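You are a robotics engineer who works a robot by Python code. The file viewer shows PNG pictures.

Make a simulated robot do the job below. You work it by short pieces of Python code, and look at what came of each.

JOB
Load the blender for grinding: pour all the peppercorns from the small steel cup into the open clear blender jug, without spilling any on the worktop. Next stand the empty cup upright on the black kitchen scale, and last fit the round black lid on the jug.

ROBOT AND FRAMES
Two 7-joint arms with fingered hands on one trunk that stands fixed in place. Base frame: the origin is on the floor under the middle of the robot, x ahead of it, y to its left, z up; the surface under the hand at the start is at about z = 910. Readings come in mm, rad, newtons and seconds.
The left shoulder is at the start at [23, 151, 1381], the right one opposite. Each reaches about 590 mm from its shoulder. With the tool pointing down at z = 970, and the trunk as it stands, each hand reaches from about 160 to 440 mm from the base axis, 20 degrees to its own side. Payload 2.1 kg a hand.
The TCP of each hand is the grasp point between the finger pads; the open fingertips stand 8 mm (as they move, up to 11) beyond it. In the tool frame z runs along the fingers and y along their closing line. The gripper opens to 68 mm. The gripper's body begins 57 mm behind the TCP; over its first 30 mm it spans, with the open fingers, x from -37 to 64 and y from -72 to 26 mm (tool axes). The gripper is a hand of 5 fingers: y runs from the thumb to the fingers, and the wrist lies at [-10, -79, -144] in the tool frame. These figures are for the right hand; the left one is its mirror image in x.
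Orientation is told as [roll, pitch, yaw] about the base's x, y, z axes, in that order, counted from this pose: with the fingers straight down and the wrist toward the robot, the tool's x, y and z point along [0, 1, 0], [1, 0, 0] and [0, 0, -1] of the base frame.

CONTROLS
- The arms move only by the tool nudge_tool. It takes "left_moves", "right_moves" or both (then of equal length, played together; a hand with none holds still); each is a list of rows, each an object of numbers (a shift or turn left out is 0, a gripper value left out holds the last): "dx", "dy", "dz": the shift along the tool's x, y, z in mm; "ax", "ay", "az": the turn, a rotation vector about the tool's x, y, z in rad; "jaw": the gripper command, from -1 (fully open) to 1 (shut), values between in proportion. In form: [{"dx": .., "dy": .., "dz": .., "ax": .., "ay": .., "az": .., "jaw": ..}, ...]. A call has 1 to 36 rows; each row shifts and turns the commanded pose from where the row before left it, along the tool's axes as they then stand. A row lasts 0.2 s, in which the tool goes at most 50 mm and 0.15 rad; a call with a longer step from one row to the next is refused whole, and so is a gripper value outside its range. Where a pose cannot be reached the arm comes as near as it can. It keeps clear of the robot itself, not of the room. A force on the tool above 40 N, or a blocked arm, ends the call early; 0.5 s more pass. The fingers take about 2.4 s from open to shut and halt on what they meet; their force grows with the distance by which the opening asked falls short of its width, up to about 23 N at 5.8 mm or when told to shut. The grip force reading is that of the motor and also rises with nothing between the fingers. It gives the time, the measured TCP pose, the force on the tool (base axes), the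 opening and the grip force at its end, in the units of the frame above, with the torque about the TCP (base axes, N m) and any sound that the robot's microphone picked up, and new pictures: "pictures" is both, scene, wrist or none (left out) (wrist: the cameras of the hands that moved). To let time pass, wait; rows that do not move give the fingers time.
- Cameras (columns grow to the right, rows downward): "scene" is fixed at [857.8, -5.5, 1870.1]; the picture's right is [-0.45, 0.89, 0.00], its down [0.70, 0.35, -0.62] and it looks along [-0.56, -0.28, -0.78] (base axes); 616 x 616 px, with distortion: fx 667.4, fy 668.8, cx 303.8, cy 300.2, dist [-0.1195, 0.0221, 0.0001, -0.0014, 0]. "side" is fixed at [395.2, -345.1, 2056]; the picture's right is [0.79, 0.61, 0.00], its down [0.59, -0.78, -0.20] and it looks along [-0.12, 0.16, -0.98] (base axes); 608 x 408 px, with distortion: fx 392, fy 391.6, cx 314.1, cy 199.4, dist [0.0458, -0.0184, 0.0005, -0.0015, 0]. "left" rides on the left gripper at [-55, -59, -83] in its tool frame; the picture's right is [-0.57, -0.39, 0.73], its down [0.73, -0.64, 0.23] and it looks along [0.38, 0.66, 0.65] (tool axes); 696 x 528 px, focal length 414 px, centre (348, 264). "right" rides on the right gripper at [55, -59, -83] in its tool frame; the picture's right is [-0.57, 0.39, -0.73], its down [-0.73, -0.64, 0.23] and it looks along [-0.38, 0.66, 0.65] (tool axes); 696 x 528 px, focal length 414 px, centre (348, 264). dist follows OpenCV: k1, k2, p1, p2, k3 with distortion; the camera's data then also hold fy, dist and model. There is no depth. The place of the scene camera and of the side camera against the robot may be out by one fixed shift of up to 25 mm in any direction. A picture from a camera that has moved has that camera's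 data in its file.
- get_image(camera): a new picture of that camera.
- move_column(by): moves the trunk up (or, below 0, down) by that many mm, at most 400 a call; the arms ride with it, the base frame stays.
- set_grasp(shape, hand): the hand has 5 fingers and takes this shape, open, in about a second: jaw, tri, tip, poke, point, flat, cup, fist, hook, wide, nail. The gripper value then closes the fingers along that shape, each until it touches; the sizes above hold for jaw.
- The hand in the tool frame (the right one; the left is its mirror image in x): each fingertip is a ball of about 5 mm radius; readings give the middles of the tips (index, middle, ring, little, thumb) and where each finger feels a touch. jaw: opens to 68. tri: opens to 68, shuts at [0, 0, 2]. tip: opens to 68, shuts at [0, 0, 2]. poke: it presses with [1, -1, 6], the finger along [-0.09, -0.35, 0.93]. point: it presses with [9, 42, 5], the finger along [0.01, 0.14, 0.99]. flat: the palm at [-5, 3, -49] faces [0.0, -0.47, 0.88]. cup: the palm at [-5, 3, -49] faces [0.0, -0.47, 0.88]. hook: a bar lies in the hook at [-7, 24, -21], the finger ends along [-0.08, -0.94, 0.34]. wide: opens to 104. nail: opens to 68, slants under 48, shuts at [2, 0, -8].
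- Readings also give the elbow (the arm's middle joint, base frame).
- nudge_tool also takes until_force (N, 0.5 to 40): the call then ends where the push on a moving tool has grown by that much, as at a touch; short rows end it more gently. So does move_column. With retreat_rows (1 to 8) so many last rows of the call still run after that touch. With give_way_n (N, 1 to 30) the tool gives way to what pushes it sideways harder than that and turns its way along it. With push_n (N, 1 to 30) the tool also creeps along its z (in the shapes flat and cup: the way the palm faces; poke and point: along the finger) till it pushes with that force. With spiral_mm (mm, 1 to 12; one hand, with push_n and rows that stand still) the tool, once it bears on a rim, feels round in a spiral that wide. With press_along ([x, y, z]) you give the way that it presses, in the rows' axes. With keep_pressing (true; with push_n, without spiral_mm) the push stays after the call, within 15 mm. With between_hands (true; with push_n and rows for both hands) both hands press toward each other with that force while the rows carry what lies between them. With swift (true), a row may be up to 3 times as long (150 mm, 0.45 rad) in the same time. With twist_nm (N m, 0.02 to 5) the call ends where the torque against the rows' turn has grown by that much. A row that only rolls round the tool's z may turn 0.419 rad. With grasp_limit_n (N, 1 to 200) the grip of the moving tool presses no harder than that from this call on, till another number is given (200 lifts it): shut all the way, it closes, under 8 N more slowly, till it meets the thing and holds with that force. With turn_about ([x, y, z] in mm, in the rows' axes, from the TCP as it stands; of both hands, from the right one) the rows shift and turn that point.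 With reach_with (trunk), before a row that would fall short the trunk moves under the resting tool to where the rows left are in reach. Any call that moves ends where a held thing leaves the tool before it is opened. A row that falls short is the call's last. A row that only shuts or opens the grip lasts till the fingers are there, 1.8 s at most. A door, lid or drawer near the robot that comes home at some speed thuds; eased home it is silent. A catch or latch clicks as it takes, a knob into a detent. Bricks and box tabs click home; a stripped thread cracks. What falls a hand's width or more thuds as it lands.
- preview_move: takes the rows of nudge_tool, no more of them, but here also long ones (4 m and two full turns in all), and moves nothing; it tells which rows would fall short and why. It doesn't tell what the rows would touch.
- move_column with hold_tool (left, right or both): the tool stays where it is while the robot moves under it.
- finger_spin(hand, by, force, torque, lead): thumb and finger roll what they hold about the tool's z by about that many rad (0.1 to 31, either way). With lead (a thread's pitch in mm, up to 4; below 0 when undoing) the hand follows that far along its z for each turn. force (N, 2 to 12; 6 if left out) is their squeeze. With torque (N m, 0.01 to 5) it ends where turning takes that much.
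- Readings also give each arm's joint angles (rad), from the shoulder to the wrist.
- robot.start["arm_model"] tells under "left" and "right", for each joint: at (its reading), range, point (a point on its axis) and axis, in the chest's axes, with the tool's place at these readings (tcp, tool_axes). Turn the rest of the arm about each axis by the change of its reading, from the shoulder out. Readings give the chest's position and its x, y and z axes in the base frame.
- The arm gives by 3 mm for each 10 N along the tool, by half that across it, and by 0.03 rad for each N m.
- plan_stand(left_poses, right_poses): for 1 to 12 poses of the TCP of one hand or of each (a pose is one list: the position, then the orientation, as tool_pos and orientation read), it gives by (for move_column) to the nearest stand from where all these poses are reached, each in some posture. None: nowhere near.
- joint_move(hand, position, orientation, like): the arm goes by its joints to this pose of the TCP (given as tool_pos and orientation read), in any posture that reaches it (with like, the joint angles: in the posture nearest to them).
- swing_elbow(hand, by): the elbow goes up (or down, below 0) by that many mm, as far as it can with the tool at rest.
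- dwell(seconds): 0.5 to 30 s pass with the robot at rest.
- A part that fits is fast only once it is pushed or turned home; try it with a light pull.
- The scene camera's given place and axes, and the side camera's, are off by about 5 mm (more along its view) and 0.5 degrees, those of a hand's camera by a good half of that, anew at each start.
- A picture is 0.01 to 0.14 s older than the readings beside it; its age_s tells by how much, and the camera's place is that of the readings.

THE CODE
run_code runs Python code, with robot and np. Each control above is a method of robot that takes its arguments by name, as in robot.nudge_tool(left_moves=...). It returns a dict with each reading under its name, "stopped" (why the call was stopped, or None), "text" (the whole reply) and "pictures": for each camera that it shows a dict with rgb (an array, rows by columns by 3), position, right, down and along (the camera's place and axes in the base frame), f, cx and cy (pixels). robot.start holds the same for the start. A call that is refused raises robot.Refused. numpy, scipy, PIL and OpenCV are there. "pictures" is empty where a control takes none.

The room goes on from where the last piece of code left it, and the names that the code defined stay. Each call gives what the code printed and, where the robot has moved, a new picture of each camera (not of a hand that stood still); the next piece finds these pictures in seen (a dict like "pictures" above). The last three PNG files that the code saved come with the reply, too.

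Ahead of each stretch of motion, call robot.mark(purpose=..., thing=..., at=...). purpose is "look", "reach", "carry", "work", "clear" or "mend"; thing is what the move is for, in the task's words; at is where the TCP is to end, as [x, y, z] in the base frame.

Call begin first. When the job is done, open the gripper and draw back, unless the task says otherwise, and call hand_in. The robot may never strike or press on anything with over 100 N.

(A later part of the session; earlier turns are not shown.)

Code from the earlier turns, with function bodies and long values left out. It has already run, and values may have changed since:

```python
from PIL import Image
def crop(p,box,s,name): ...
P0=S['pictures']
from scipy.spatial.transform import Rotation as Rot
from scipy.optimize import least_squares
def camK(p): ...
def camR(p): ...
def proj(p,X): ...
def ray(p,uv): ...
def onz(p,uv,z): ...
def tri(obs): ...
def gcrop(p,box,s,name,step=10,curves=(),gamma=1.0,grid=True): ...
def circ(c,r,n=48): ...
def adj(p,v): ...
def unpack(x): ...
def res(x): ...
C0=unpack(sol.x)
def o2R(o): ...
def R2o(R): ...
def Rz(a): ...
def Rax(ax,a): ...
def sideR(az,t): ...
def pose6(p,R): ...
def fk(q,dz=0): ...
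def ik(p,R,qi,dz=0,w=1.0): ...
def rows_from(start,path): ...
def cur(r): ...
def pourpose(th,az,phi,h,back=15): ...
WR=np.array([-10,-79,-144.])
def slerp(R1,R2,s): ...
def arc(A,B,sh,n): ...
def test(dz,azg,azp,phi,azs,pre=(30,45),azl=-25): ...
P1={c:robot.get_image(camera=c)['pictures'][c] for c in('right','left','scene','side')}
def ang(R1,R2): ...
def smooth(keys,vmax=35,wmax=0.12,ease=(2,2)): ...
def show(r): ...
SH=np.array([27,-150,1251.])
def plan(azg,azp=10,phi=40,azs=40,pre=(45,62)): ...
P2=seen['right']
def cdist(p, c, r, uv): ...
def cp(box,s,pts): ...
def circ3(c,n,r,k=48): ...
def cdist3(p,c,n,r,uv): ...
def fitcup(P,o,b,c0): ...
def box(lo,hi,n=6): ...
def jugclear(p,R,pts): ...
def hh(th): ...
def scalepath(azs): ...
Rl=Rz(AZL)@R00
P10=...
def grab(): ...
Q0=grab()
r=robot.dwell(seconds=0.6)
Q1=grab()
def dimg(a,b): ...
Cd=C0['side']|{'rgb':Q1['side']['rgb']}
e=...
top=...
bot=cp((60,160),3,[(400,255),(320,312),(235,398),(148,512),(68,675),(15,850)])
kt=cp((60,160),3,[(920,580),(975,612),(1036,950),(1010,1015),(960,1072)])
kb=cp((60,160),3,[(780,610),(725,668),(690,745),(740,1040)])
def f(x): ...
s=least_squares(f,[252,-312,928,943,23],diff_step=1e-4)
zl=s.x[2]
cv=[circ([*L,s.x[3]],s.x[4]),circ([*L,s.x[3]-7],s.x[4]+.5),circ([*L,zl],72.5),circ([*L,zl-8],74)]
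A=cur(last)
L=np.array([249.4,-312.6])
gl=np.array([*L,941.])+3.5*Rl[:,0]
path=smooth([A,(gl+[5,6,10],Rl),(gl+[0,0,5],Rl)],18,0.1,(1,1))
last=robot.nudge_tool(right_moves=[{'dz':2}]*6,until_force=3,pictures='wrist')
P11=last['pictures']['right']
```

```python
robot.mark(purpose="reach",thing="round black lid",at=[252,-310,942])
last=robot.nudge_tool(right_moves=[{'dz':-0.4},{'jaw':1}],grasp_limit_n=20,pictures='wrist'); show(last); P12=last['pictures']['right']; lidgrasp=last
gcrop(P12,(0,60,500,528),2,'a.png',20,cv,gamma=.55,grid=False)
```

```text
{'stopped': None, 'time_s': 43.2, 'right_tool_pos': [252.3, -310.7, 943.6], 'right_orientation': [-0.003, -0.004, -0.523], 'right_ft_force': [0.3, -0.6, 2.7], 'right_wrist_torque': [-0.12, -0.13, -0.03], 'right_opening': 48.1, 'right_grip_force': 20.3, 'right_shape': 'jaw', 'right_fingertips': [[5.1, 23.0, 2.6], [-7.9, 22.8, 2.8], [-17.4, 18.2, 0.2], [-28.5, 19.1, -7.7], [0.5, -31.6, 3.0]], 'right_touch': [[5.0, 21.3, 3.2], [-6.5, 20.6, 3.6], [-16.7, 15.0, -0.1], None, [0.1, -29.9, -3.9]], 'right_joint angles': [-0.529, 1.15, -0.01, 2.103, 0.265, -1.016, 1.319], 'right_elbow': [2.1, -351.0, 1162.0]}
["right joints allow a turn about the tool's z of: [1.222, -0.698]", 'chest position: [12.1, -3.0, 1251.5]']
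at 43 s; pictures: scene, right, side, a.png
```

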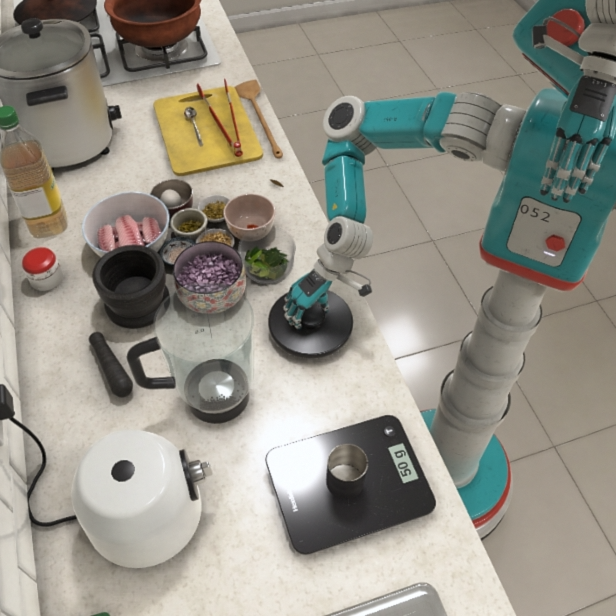

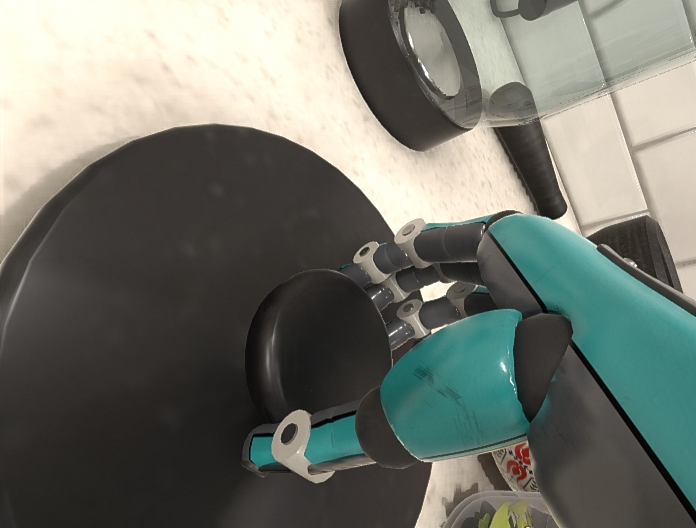

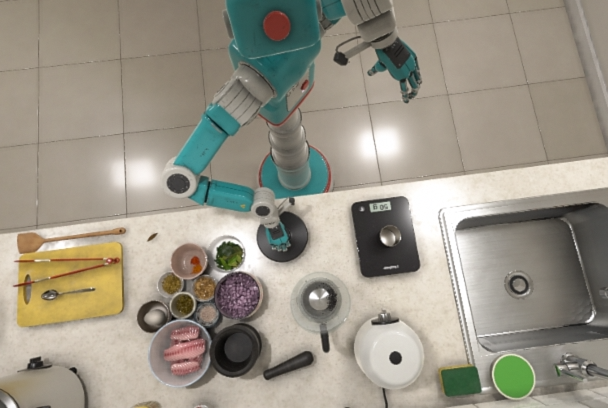

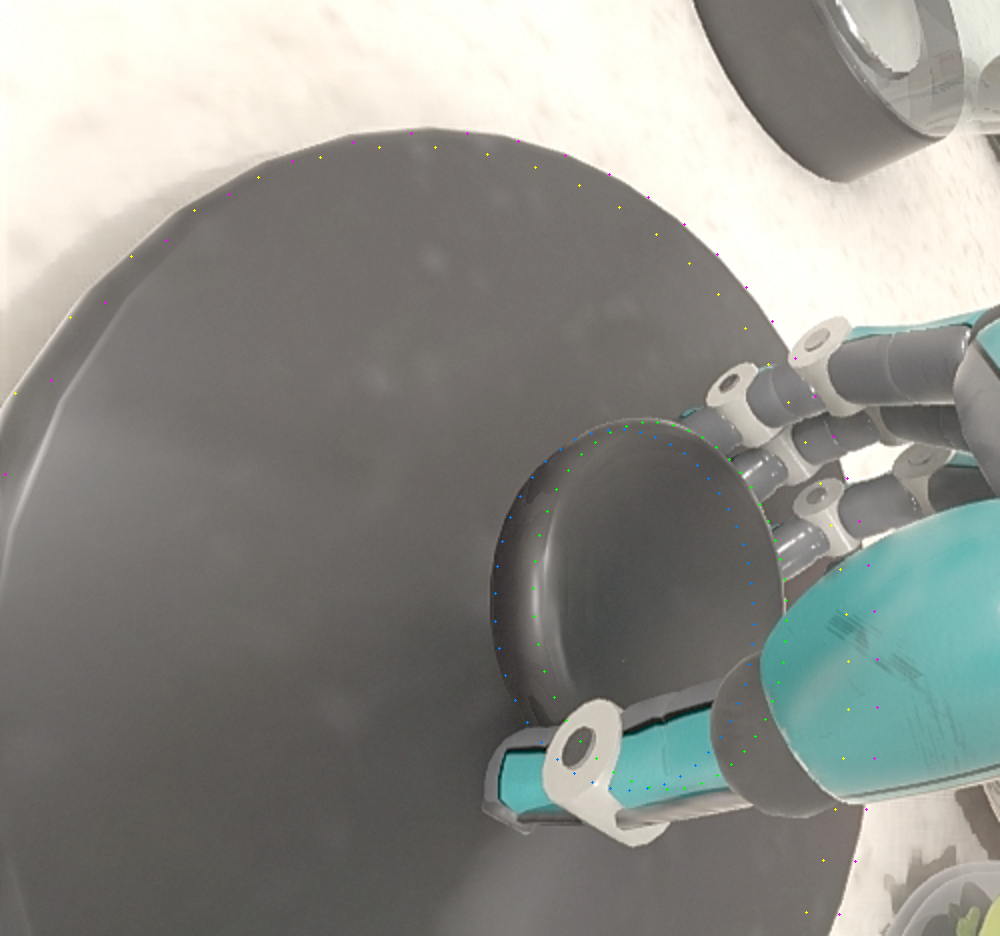

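```python
A=cur(last); jug=np.array([442.8,-385.7,1114.])
Q2=grab()
hov=np.array([443.,-384.5,1160.])
Rl2=Rz(-3)@A[1]
path=smooth([A,(A[0]+[2,-1,40],A[1]),(np.array([275,-326,1090.]),A[1]),(np.array([312,-342,1168.]),slerp(A[1],Rl2,.4)),(np.array([395,-370,1180.]),slerp(A[1],Rl2,.8)),(hov,Rl2)],30,0.1,(2,3))
lidpts=np.vstack([circ3([-2,-4,20],[0,0,1],74,36),circ3([-2,-4,34],[0,0,1],66,36)])
for p,R in path: print(p.round(),round(jugclear(p,R,lidpts)),np.linalg.norm(p+R@WR-SH).round())
t=robot.preview_move(right_moves=rows_from(A,path+[(hov-[0,0,40],Rl2)]))['text'].split('\n')[0]; print(t)
if t.startswith('every') and min(jugclear(p,R,lidpts) for p,R in path)>10:
    robot.mark(purpose="carry",thing="round black lid to the blender jug",at=[443,-384,1133])
    last=robot.nudge_tool(right_moves=rows_from(A,path),pictures='wrist'); show(last); P13=last['pictures']['right']
```

```text
[ 253. -311.  953.] 65 252.0
[ 253. -311.  972.] 64 242.0
[ 256. -313. 1000.] 61 230.0
[ 261. -316. 1028.] 55 224.0
[ 266. -321. 1056.] 48 222.0
[ 273. -325. 1083.] 41 226.0
[ 280. -329. 1110.] 33 232.0
[ 290. -333. 1137.] 23 244.0
[ 304. -339. 1160.] 19 263.0
[ 326. -347. 1176.] 29 288.0
[ 352. -356. 1183.] 35 315.0
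[ 379. -365. 1183.] 35 341.0
[ 405. -373. 1177.] 29 366.0
[ 425. -379. 1169.] 21 384.0
[ 437. -383. 1163.] 15 395.0
[ 443. -384. 1160.] 12 401.0
every row is in reach
{'stopped': None, 'time_s': 47.0, 'right_tool_pos': [442.4, -385.7, 1157.0], 'right_orientation': [0.0, -0.001, -0.575], 'right_ft_force': [-0.2, 0.4, -0.7], 'right_wrist_torque': [-0.01, -0.01, 0.02], 'right_opening': 48.0, 'right_grip_force': 19.8, 'right_shape': 'jaw', 'right_fingertips': [[5.0, 21.3, 3.4], [-7.9, 22.8, 2.8], [-16.4, 17.4, -0.6], [-28.5, 19.1, -7.7], [0.1, -32.8, 3.3]], 'right_touch': [[4.9, 19.8, 3.3], [-6.9, 20.6, 3.3], [-16.2, 15.2, 0.6], None, [0.0, -30.4, -2.2]], 'right_joint angles': [-1.002, 2.246, 0.782, 0.969, 1.67, -0.922, 0.637], 'right_elbow': [169.3, -309.7, 1310.8]}
["right joints allow a turn about the tool's z of: [0.698, -0.524]", 'chest position: [12.7, -3.2, 1250.1]']
at 47 s; pictures: scene, right, side
```

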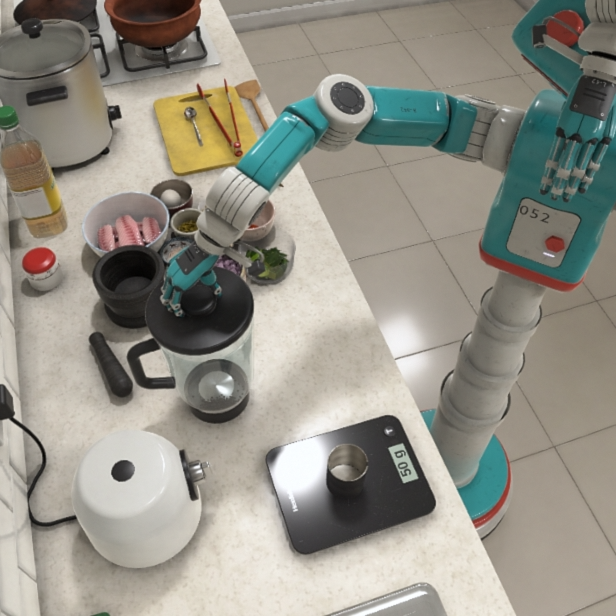

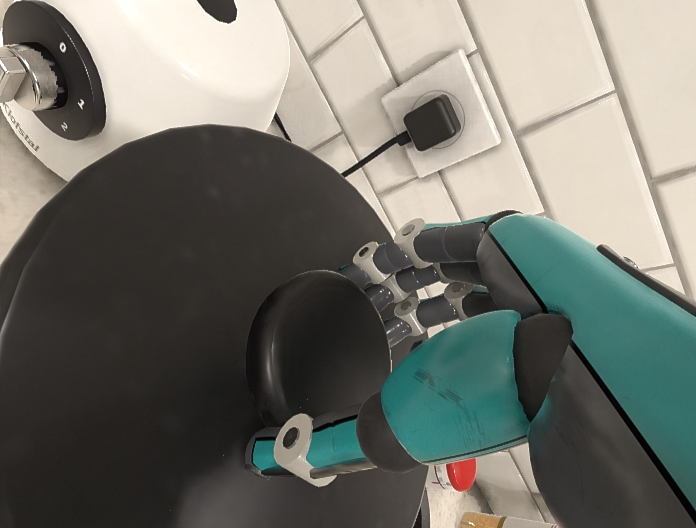

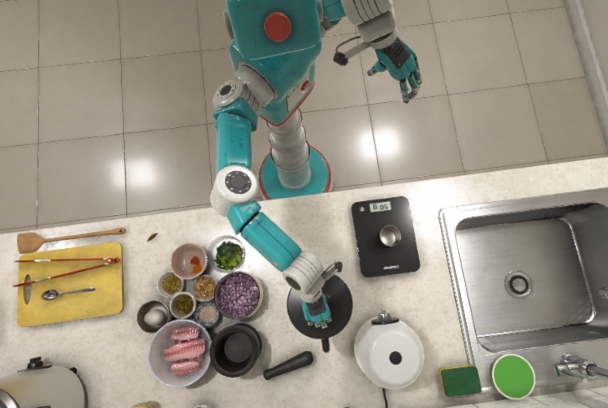

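```python
Q3=grab()
jd=C0['side']|{'rgb':np.mean([q['side']['rgb'] for q in(P0,P1,Q0,Q1,Q2)],0)}
js=C0['scene']|{'rgb':np.mean([q['scene']['rgb'] for q in(P0,P1,Q0,Q1,Q2)],0)}
ld=C0['side']|{'rgb':Q3['side']['rgb']}; ls=C0['scene']|{'rgb':Q3['scene']['rgb']}
from scipy.ndimage import map_coordinates,gaussian_filter
def edges(p,c,r,w=4,n=72,minc=25,sign=1,chan=None):
    g=np.asarray(p['rgb'],float); g=g.mean(2) if chan is None else g@np.array(chan,float)
    Q=proj(p,circ(c,r,n)); cc=proj(p,c)[0]; out=[]
    for i,q in enumerate(Q):
        t=Q[(i+1)%n]-Q[i-1]; nn=np.array([t[1],-t[0]]); nn/=np.linalg.norm(nn); nn*=np.sign(nn@(q-cc))
        s=np.arange(-w,w+.01,.1); X=q+np.outer(s,nn)
        if X.min()<1 or X[:,0].max()>g.shape[1]-2 or X[:,1].max()>g.shape[0]-2: continue
        v=map_coordinates(g,[X[:,1],X[:,0]],order=3); d=sign*np.gradient(gaussian_filter(v,4),s); k=np.argmax(d)
        if d[k]>minc and 3<k<len(s)-4: out.append(X[k])
    return np.array(out)
ej=edges(jd,jug,69.5,w=2.5,minc=6,chan=[1,0,0])
sj=least_squares(lambda x:cdist(jd,[x[0],x[1],1112],x[2],ej),[442,-386,69],diff_step=1e-4,loss='soft_l1',f_scale=.3); print('jug side',len(ej),sj.x,np.abs(sj.fun).mean())
el=edges(ld,[442,-386,1140],74,w=4,minc=35)
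sl=least_squares(lambda x:cdist(ld,[x[0],x[1],1140],x[2],el),[442,-386,74],diff_step=1e-4,loss='cauchy',f_scale=.3); print('lid side',len(el),sl.x,np.median(np.abs(sl.fun)))
gcrop(jd,(275,255,365,360),6,'a1.png',10,[circ([*sj.x[:2],1112],sj.x[2])],grid=False,gamma=2)
gcrop(ld,(275,255,365,360),6,'a2.png',10,[circ([*sl.x[:2],1140],sl.x[2])],grid=False)
Image.fromarray(np.hstack([np.array(Image.open(f)) for f in('a1.png','a2.png')])).save('a.png')
gcrop(js,(135,255,265,375),5,'a1.png',10,[circ([*sj.x[:2],1112],sj.x[2])],grid=False,gamma=2)
gcrop(ls,(135,255,265,375),5,'a2.png',10,[circ([*sl.x[:2],1144],72.5),circ([*sl.x[:2],1136],74)],grid=False,gamma=.6)
Image.fromarray(np.hstack([np.array(Image.open(f)) for f in('a1.png','a2.png')])).save('b.png')
a=np.stack([P12['rgb'].mean(2),P13['rgb'].mean(2),P13['rgb'].mean(2)],2)
gcrop({'rgb':a},(0,60,500,528),2,'c.png',grid=False,gamma=.5)
```

```text
jug side 69 [ 443.115 -385.868   70.205] 0.2667475635621047
lid side 52 [ 442.902 -388.697   73.818] 0.07283459691597152
at 47 s; pictures: a2.png, b.png, c.png
```

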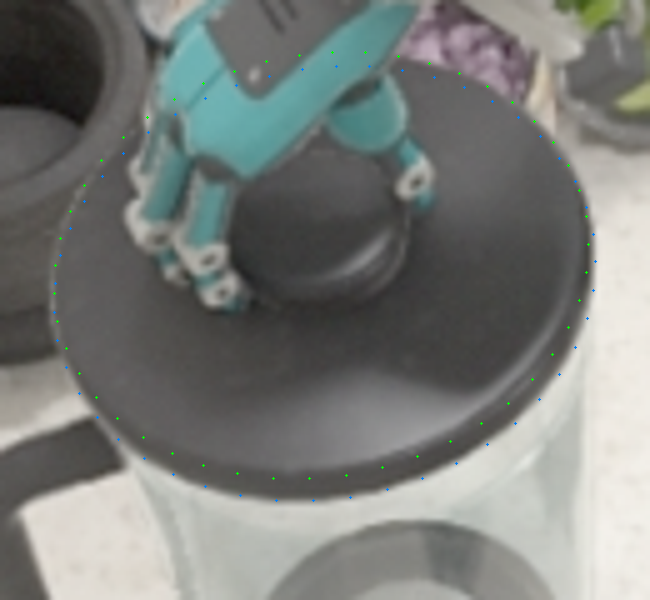

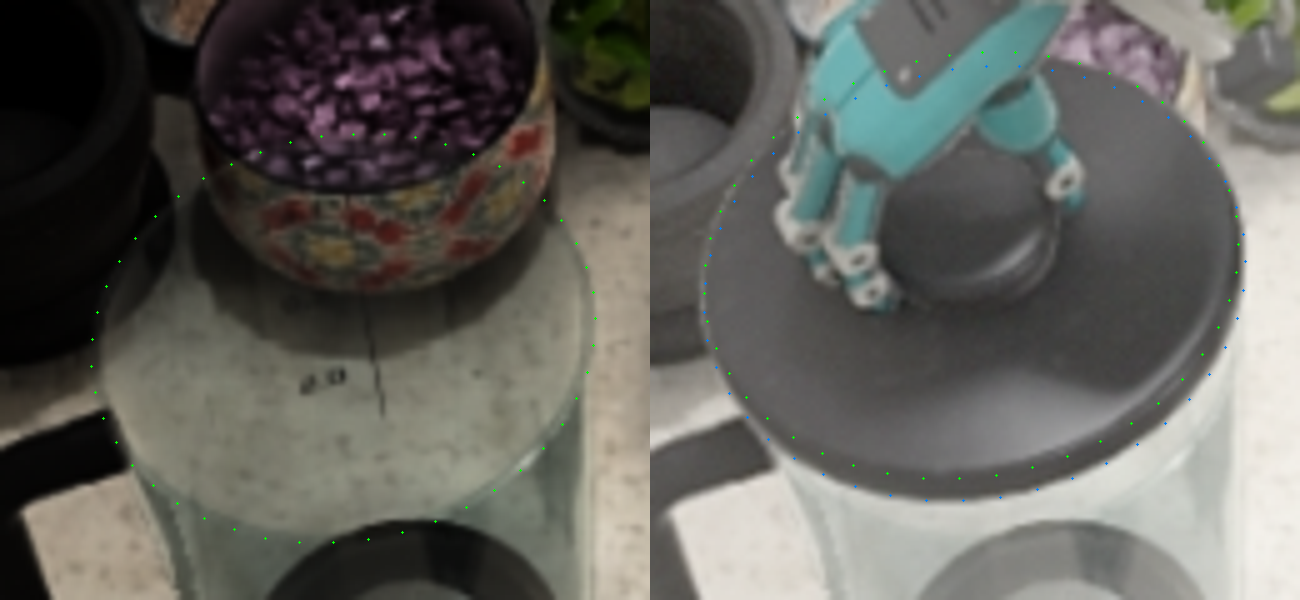

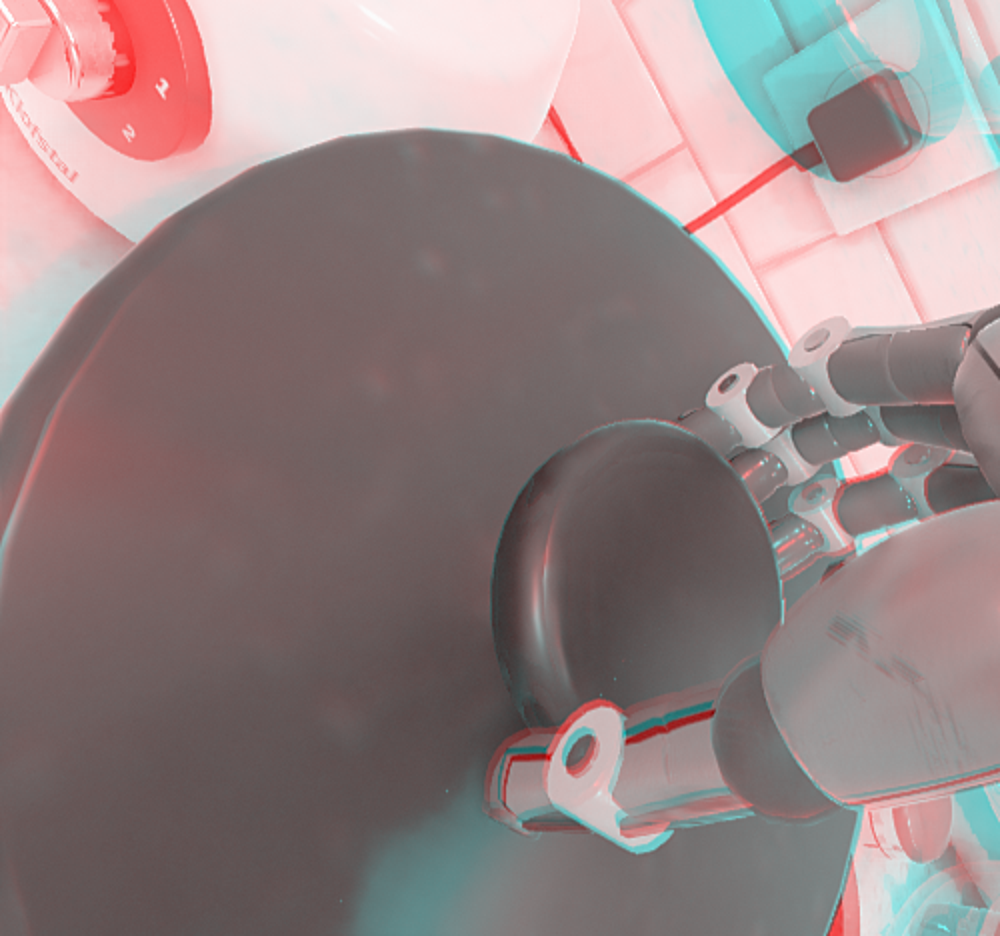

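```python
def lidfit(P,r,name=None):
    p,R=cur(r); c=p+R@[-3.5,-1.5,11]
    e=edges(P,c,73,w=16,n=180,minc=18)
    keep=[(x[0]<345 and x[1]<300) or (x[0]<388 and x[1]<225) or (x[1]>478 and x[0]>400) for x in e]; e=e[keep]
    bot=e[e[:,0]<125]; top=e[e[:,0]>160]
    def f(x):
        n=np.array([x[3]-1,x[4]-1,1]);n/=np.linalg.norm(n)
        return np.r_[cdist3(P,x[:3],n,72.5,top),cdist3(P,x[:3]-8*n,n,74,bot)]
    s=least_squares(f,[*c,1,1],diff_step=1e-4,loss='soft_l1')
    print(len(top),len(bot),'c tool',R.T@(s.x[:3]-p),'n',s.x[3:]-1,np.abs(s.fun).mean()); return s.x
x11=lidfit(P11,{'right_tool_pos':[252.5,-309.6,941.5],'right_orientation':[-0.003,0.001,-0.524]})
x12=lidfit(P12,lidgrasp); x13=lidfit(P13,last)
eb=edges(jd,[443,-386,937],51,w=2.5,minc=8)
sb=least_squares(lambda x:cdist(jd,[x[0],x[1],937],x[2],eb),[442,-386,50],diff_step=1e-4,loss='soft_l1',f_scale=.3); print('jug base',len(eb),sb.x)
Image.open('a.png').save('d.png')
```

```text
46 14 c tool [-2.098  2.132 12.199] n [0.029 0.027] 0.35691865021380337
46 14 c tool [-2.035  1.78  12.867] n [0.03  0.021] 0.382472882019883
45 12 c tool [-4.634  3.045  9.636] n [ 0.057 -0.02 ] 1.1550182923070902
jug base 71 [ 443.362 -389.527   49.399]
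at 47 s; pictures: d.png
```

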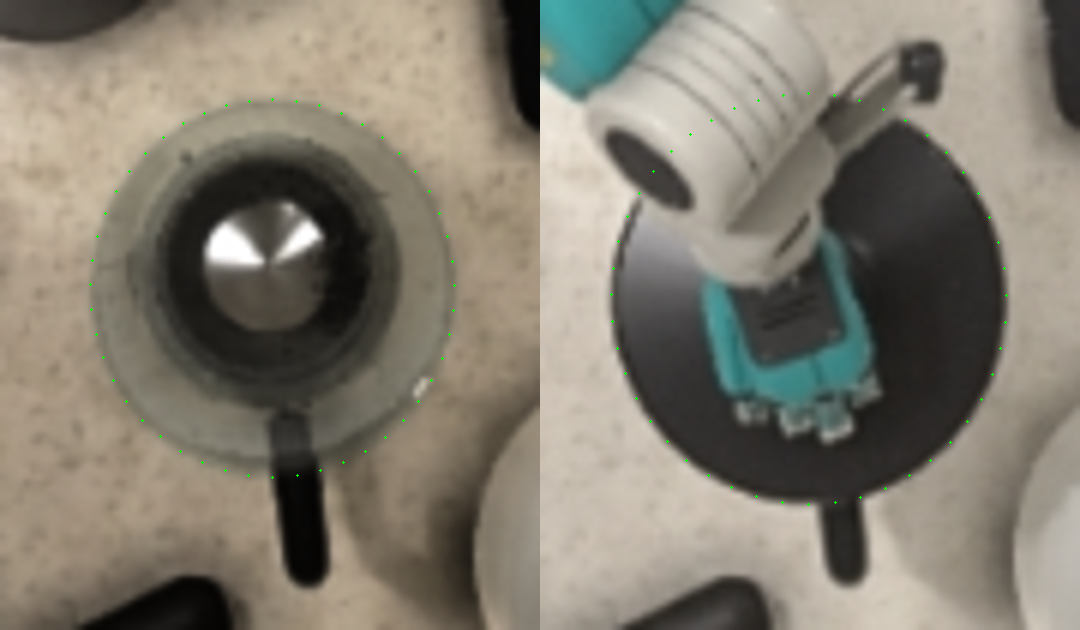

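```python
p12,R12=cur(lidgrasp); p,R=cur(last)
def lidedges(P,r):
    p,R=cur(r); e=edges(P,p+R@[-3.5,-1.5,11],73,w=16,n=180,minc=18)
    e=e[[(x[0]<345 and x[1]<300) or (x[0]<388 and x[1]<225) or (x[1]>478 and x[0]>400) for x in e]]; return e[e[:,0]>160],e[e[:,0]<125]
n12=np.array([x12[3]-1,x12[4]-1,1]); n12/=np.linalg.norm(n12); piv=p12+R12@[-2,0,3]
def reltilt(P,r):
    top,bot=lidedges(P,r)
    def f(x):
        x=x-1; Q=Rot.from_rotvec(R12@[x[0],x[1],0]).as_matrix(); c=piv+Q@(x12[:3]-piv)+R12@x[2:5]; n=Q@n12
        return np.r_[cdist3(P12,c,n,72.5,top),cdist3(P12,c-8*n,n,74,bot),x[2:5]/.15]
    return least_squares(f,np.ones(5),diff_step=1e-4,loss='soft_l1').x-1
tl=reltilt(P13,last); print(tl)
A=cur(last); Rlev=Rz(-3)@R12@Rot.from_rotvec([-tl[0],-tl[1],0]).as_matrix(); print(R2o(Rlev))
if np.abs(tl[:2]).max()<0.035:
    p1=A[0]+[0.2,2.4,-6]
    path=[(A[0]+[0.1,1.4,-3],slerp(A[1],Rlev,.6)),(p1,Rlev)]+[(p1-[0,0,3*i],Rlev) for i in range(1,10)]
    robot.mark(purpose="carry",thing="round black lid to the blender jug",at=[443,-383,1133])
    last=robot.nudge_tool(right_moves=rows_from(A,path),until_force=5,pictures='wrist'); show(last); P14=last['pictures']['right']
    Q4=grab(); ld=C0['side']|{'rgb':Q4['side']['rgb']}; ls=C0['scene']|{'rgb':Q4['scene']['rgb']}
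    z=last['right_tool_pos'][2]-17; el=edges(ld,[443,-386,z],74,w=4,minc=35)
    sl=least_squares(lambda x:cdist(ld,[x[0],x[1],z],x[2],el),[442,-386,74],diff_step=1e-4,loss='cauchy',f_scale=.3); print('lid side',len(el),sl.x, reltilt(P14,last))
    gcrop(ls,(115,255,275,430),6,'a.png',10,[circ([*sj.x[:2],1112],74)],grid=False,gamma=.7)
```

```text
[ 0.029 -0.003  0.043  0.058 -1.143]
[ 0.    -0.033 -0.575]
{'stopped': "stopped in row 10 (right hand): the force on the tool changed by as much as was asked; the commanded pose now lies on the row's line, as far along as the tool got", 'time_s': 49.5, 'right_tool_pos': [443.1, -383.6, 1134.8], 'right_orientation': [0.004, -0.031, -0.581], 'right_ft_force': [-0.1, -0.5, 1.0], 'right_wrist_torque': [0.03, 0.07, 0.04], 'right_opening': 47.5, 'right_grip_force': 19.8, 'right_shape': 'jaw', 'right_fingertips': [[4.2, 21.5, 3.6], [-8.5, 23.5, 3.3], [-17.8, 17.8, -0.5], [-28.5, 19.1, -7.7], [0.1, -32.8, 3.3]], 'right_touch': [[3.8, 19.6, 2.9], [-8.0, 20.6, 2.2], [-15.8, 15.8, -0.1], None, [0.0, -30.2, -3.3]], 'right_joint angles': [-1.019, 2.22, 0.738, 1.063, 1.588, -0.833, 0.763], 'right_elbow': [164.1, -316.0, 1305.1]}
["right joints allow a turn about the tool's z of: [0.698, -0.524]", 'chest position: [12.5, -2.8, 1250.2]', "stopped in row 10 (right hand): the force on the tool changed by as much as was asked; the commanded pose now lies on the row's line, as far along as the tool got"]
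lid side 55 [ 443.144 -385.881   73.936] [ 0.021 -0.011 -0.134 -0.034  0.299]
at 49 s; pictures: scene, right, side, a.png
```

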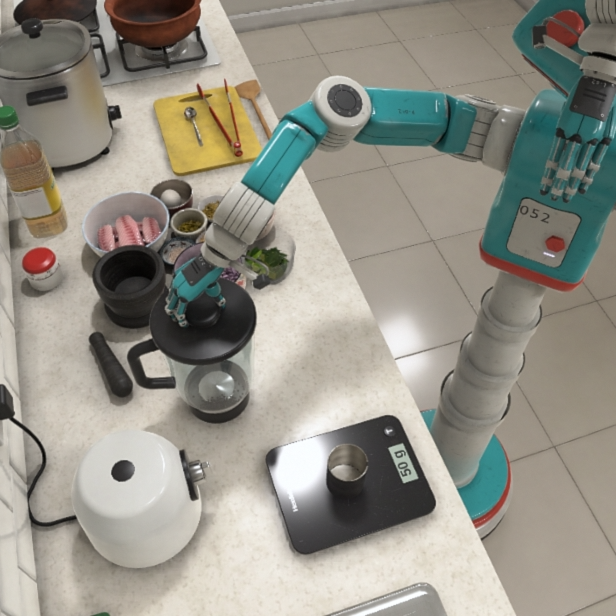

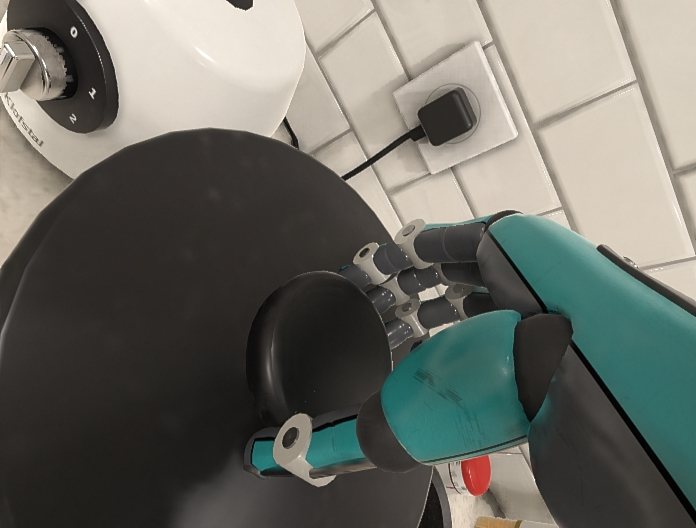

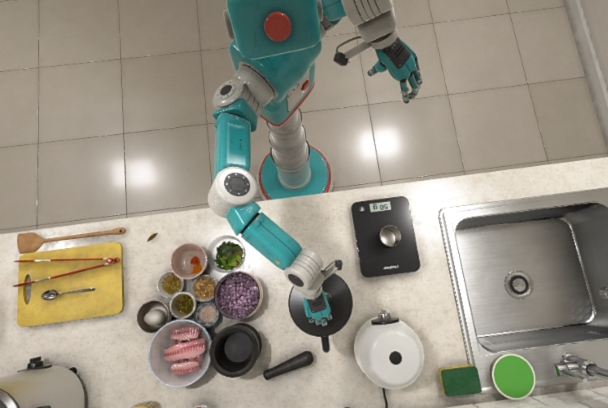

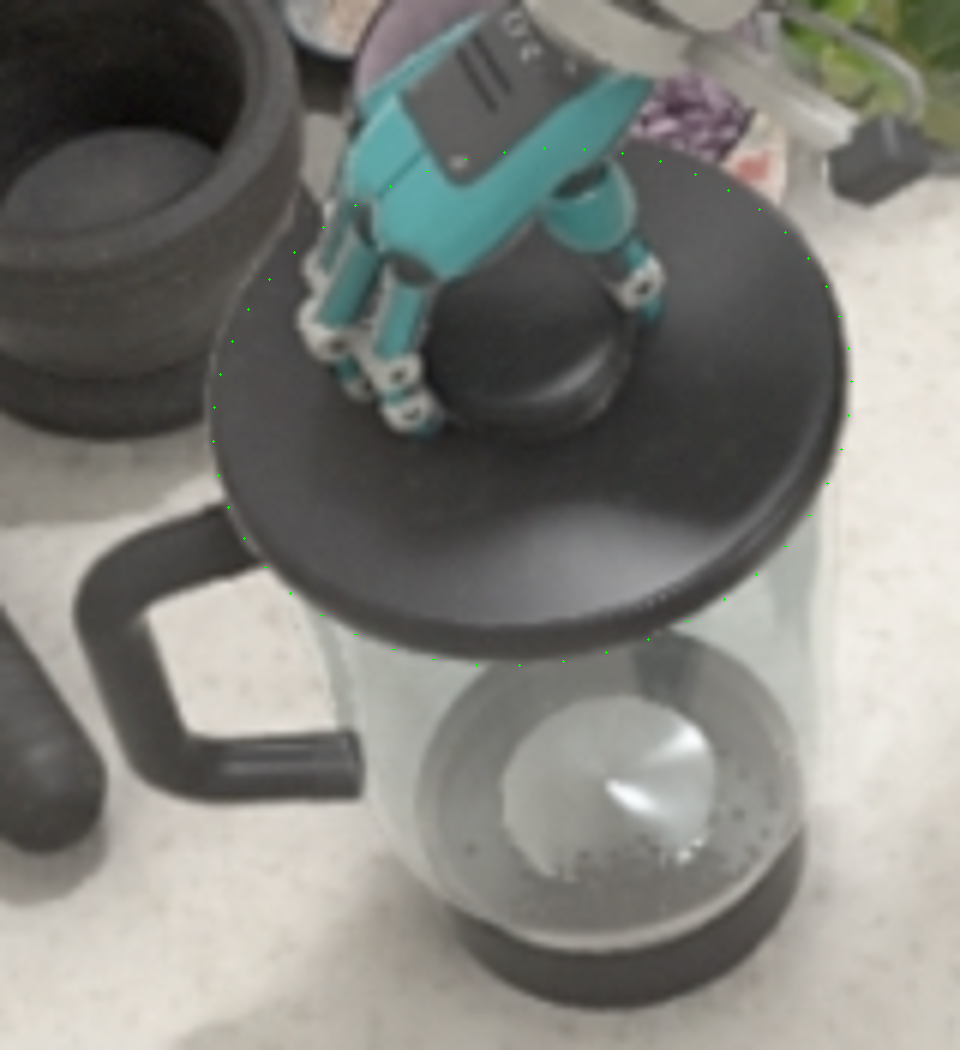

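```python
robot.mark(purpose="work",thing="press the round black lid home on the jug",at=[443,-384,1131])
last=robot.nudge_tool(right_moves=[{'dz':0}]*8,push_n=25,pictures='wrist'); show(last); P15=last['pictures']['right']
def lidcheck(name):
    Q=grab(); ld=C0['side']|{'rgb':Q['side']['rgb']}; ls=C0['scene']|{'rgb':Q['scene']['rgb']}
    return lidcheckQ(Q,name)
def lidcheckQ(Q,name=None):
    ld=C0['side']|{'rgb':Q['side']['rgb']}; ls=C0['scene']|{'rgb':Q['scene']['rgb']}
    el=edges(ld,[443,-386,1116],74,w=4,minc=35)
    sl=least_squares(lambda x:cdist(ld,[x[0],x[1],1116],x[2],el),[442,-386,74],diff_step=1e-4,loss='cauchy',f_scale=.3)
    es=edges(ls,[*sl.x[:2],1113],74,w=5,n=120,minc=30); es=es[(es[:,1]>335)&(es[:,0]>165)]
    sz=least_squares(lambda x:cdist(ls,[*sl.x[:2],x[0]],74,es),[1113],diff_step=1e-4,loss='soft_l1')
    print('lid xy',sl.x,'flange bottom z',sz.x,len(es),sz.fun[::4].round(1))
    if name: gcrop(ls,(115,255,275,430),6,name,10,[circ([*sj.x[:2],1112],74)],grid=False,gamma=.7)
    return Q
lidcheckQ(Q4); Q5=lidcheck('a.png'); print(reltilt(P15,last))
```

```text
{'stopped': None, 'time_s': 51.2, 'right_tool_pos': [441.6, -380.6, 1135.5], 'right_orientation': [0.009, -0.025, -0.579], 'right_ft_force': [2.4, -3.5, 24.3], 'right_mean force': [2.44, -2.82, 20.14], 'right_wrist_torque': [0.29, 0.49, 0.0], 'right_opening': 48.0, 'right_grip_force': 19.5, 'right_shape': 'jaw', 'right_fingertips': [[4.4, 22.9, 2.5], [-7.0, 23.3, 2.5], [-17.8, 17.8, -0.5], [-28.5, 19.1, -7.7], [-0.8, -31.7, 3.6]], 'right_touch': [[4.9, 20.6, 2.8], [-7.1, 20.5, 4.2], [-17.4, 15.9, -0.2], None, [-0.2, -33.4, 0.9]], 'right_joint angles': [-1.037, 2.229, 0.747, 1.038, 1.609, -0.831, 0.744], 'right_elbow': [165.1, -310.5, 1302.6]}
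["right joints allow a turn about the tool's z of: [0.698, -0.524]", 'chest position: [11.0, -0.4, 1250.3]']
lid xy [ 443.26  -385.946   74.08 ] flange bottom z [1113.647] 26 [-0.  -0.   0.2 -0.1 -0.  -0.1  0.1]
lid xy [ 442.118 -384.863   74.08 ] flange bottom z [1113.603] 28 [ 0.1  0.1  0.2 -0.3 -0.2  0.1  0. ]
[ 0.005 -0.018 -0.445  0.064  0.021]
at 51 s; pictures: scene, side, a.png
```

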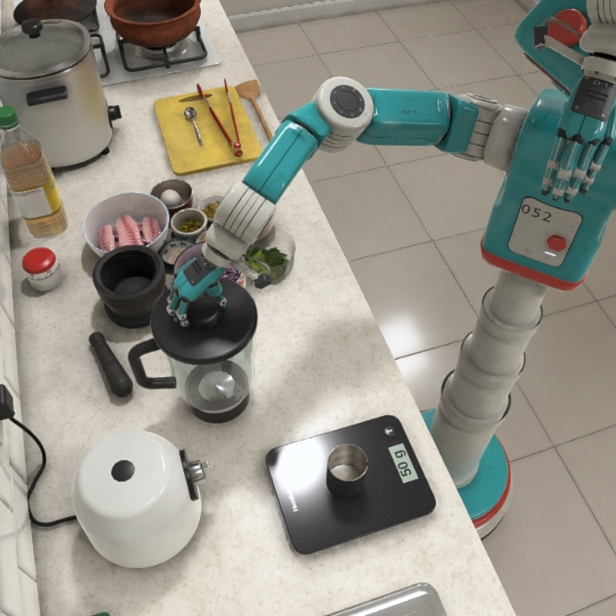

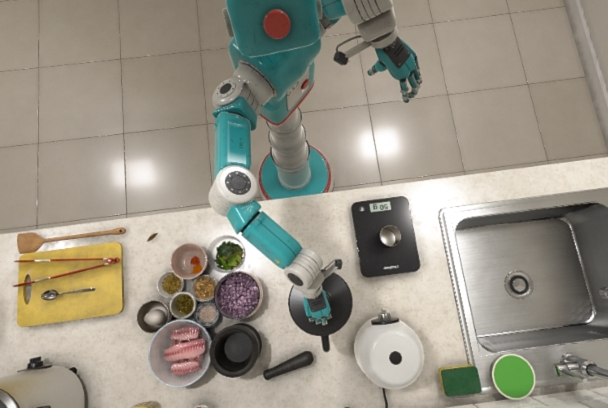

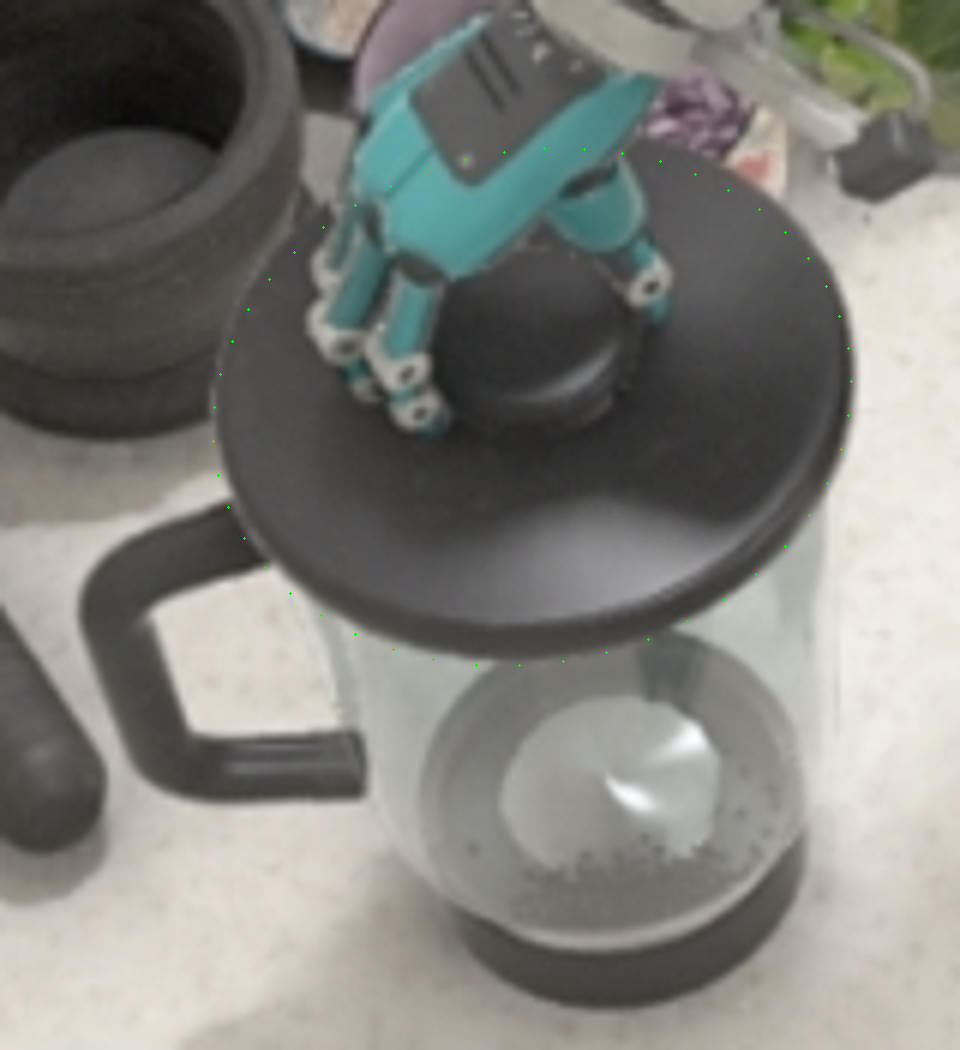

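```python
es=edges(js,[*sj.x[:2],1112],70.2,w=3.5,n=120,minc=4,chan=[1,0,0])
gcrop(js,(140,270,265,380),9,'a.png',10,[circ([*sj.x[:2],1113.6],70.2,72),circ([*sj.x[:2],1108],70.2,72)],grid=False,gamma=1.6)
J=np.array([443.3,-386])
gcrop(P2,(0,0,200,110),6,'b.png',20,[circ([*J,1116],70.2,96),circ([*J,1110],70.2,96)],grid=False,gamma=1.5)
print(robot.get_image(camera='right')['text'])
print(last['text'])
```

```text
taken
time_s: 51.2
left_tool_pos: [299.5, -13.7, 1432.3]
left_orientation: [0.002, 0.002, 0.001]
left_ft_force: [-0.5, -0.1, 0.1]
left_mean force: [-0.04, -0.06, -0.06]
left_wrist_torque: [-0.01, 0.0, 0.0]
left_opening: 67.7
left_grip_force: 0.0
left_shape: jaw
left_fingertips: [[-2.7, 37.7, 2.2], [6.8, 39.7, 2.8], [18.4, 38.7, 0.0], [27.8, 36.6, -11.8], [0.6, -39.5, 0.6]]
left_joint angles: [2.557, -0.04, -1.321, 0.747, -1.529, 1.953, -2.309]
left_elbow: [147.0, 118.0, 1429.0]
right_tool_pos: [441.6, -380.6, 1135.5]
right_orientation: [0.009, -0.025, -0.579]
right_ft_force: [2.4, -3.5, 24.3]
right_mean force: [2.44, -2.82, 20.14]
right_wrist_torque: [0.29, 0.49, 0.0]
right_opening: 48.0
right_grip_force: 19.5
right_shape: jaw
right_fingertips: [[4.4, 22.9, 2.5], [-7.0, 23.3, 2.5], [-17.8, 17.8, -0.5], [-28.5, 19.1, -7.7], [-0.8, -31.7, 3.6]]
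right_touch: [[4.9, 20.6, 2.8], [-7.1, 20.5, 4.2], [-17.4, 15.9, -0.2], -, [-0.2, -33.4, 0.9]]
right_joint angles: [-1.037, 2.229, 0.747, 1.038, 1.609, -0.831, 0.744]
right_elbow: [165.1, -310.5, 1302.6]
right joints allow a turn about the tool's z of: [0.698, -0.524]
trunk travel left (down, up): [-489.0, 415.0]
chest position: [11.0, -0.4, 1250.3]
chest axes: [[0.9993, 0.0, -0.0368], [0.0, 1.0, 0.0004], [0.0368, -0.0004, 0.9993]]
at 51 s; pictures: a.png, b.png
```

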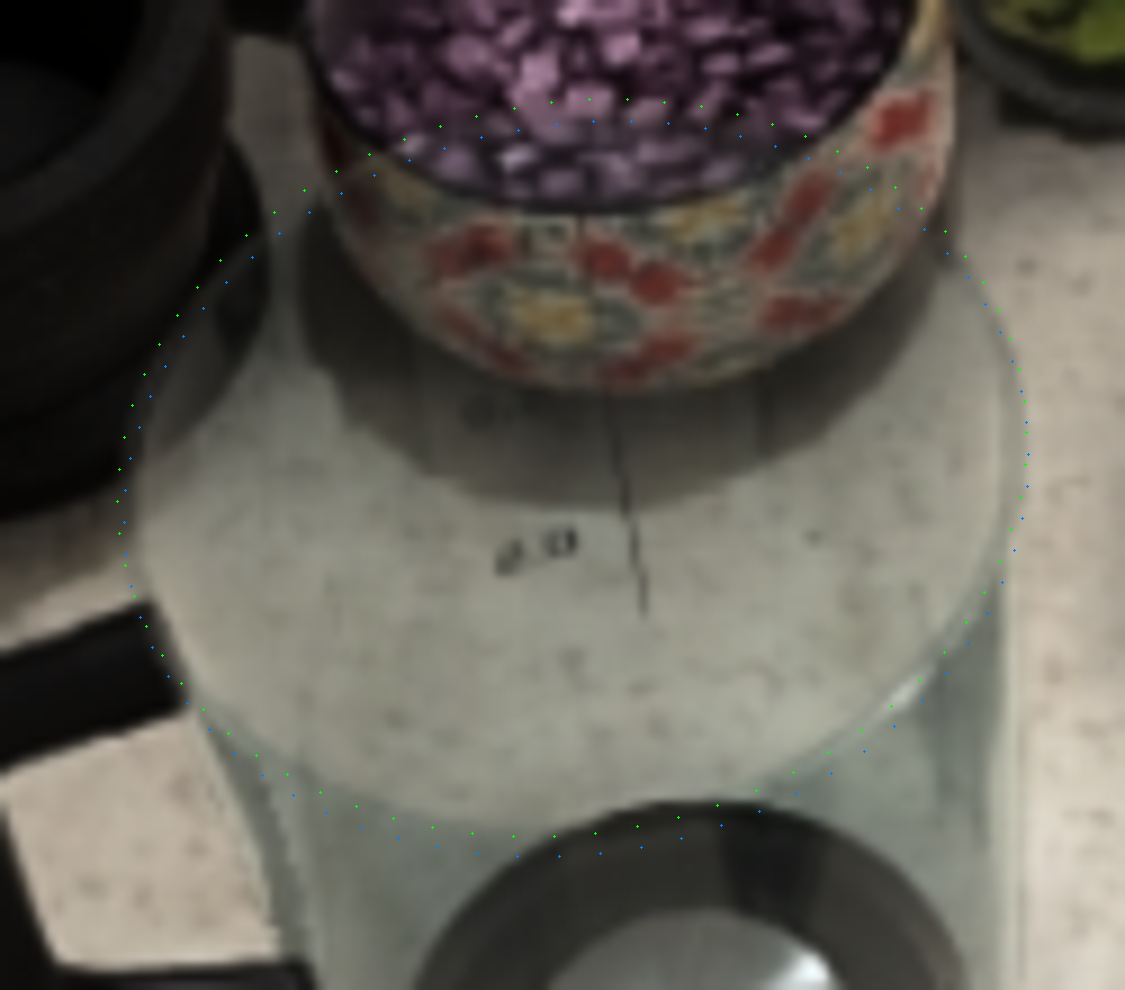

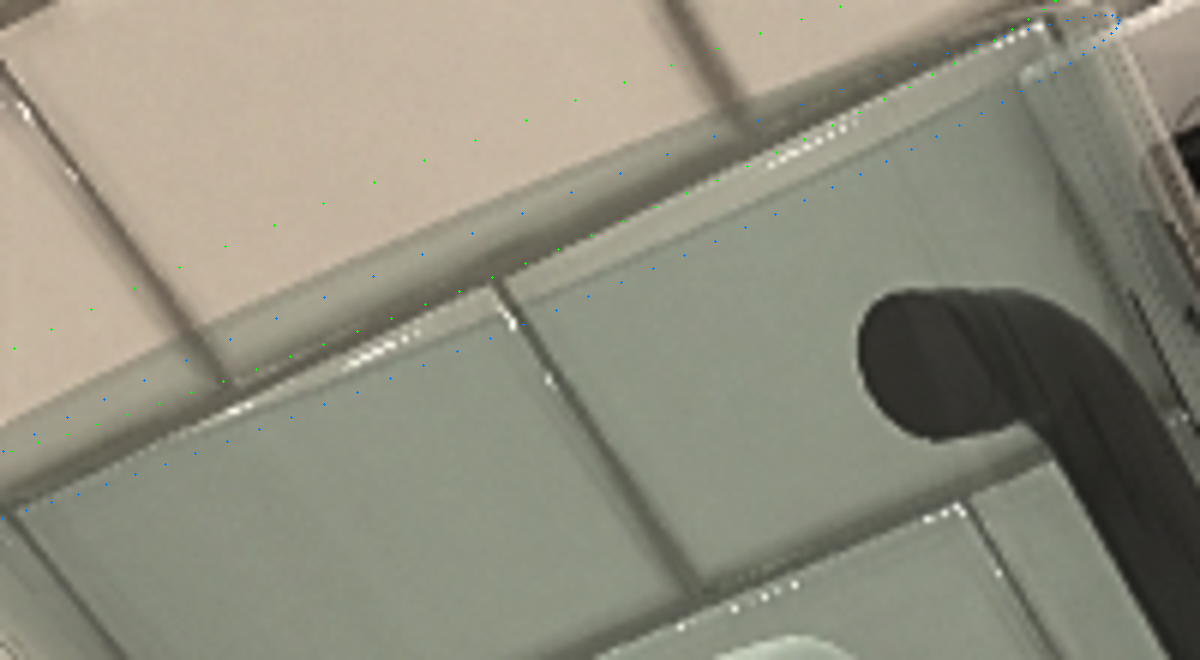

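```python
robot.mark(purpose="work",thing="ease off and check the round black lid with a light pull",at=[443,-384,1136])
last=robot.nudge_tool(right_moves=[{'dz':-2.5},{'dz':-2.5},{'dz':-2},{'dz':0},{'dz':0}],pictures='wrist'); show(last)
Q6=lidcheck('a.png')
```

```text
{'stopped': None, 'time_s': 52.3, 'right_tool_pos': [441.8, -381.1, 1135.6], 'right_orientation': [0.005, -0.027, -0.579], 'right_ft_force': [0.7, -0.1, 9.9], 'right_mean force': [0.42, 0.0, 10.13], 'right_wrist_torque': [0.2, 0.3, -0.04], 'right_opening': 48.0, 'right_grip_force': 20.4, 'right_shape': 'jaw', 'right_fingertips': [[4.4, 22.9, 2.5], [-7.0, 22.5, 2.9], [-17.8, 17.8, -0.5], [-28.5, 19.1, -7.7], [-0.8, -31.7, 3.6]], 'right_touch': [[4.1, 21.0, 3.1], [-6.9, 20.4, 2.4], [-16.7, 15.6, 0.6], None, [0.0, -31.9, 0.3]], 'right_joint angles': [-0.995, 2.244, 0.668, 1.052, 1.649, -0.805, 0.749], 'right_elbow': [164.7, -309.8, 1306.0]}
["right joints allow a turn about the tool's z of: [0.698, -0.524]", 'chest position: [10.7, -0.0, 1248.9]']
lid xy [ 442.391 -385.154   73.995] flange bottom z [1113.421] 27 [ 0.1 -0.1  0.2 -0.2  0.1 -0.   0.1]
at 52 s; pictures: scene, side, a.png
```

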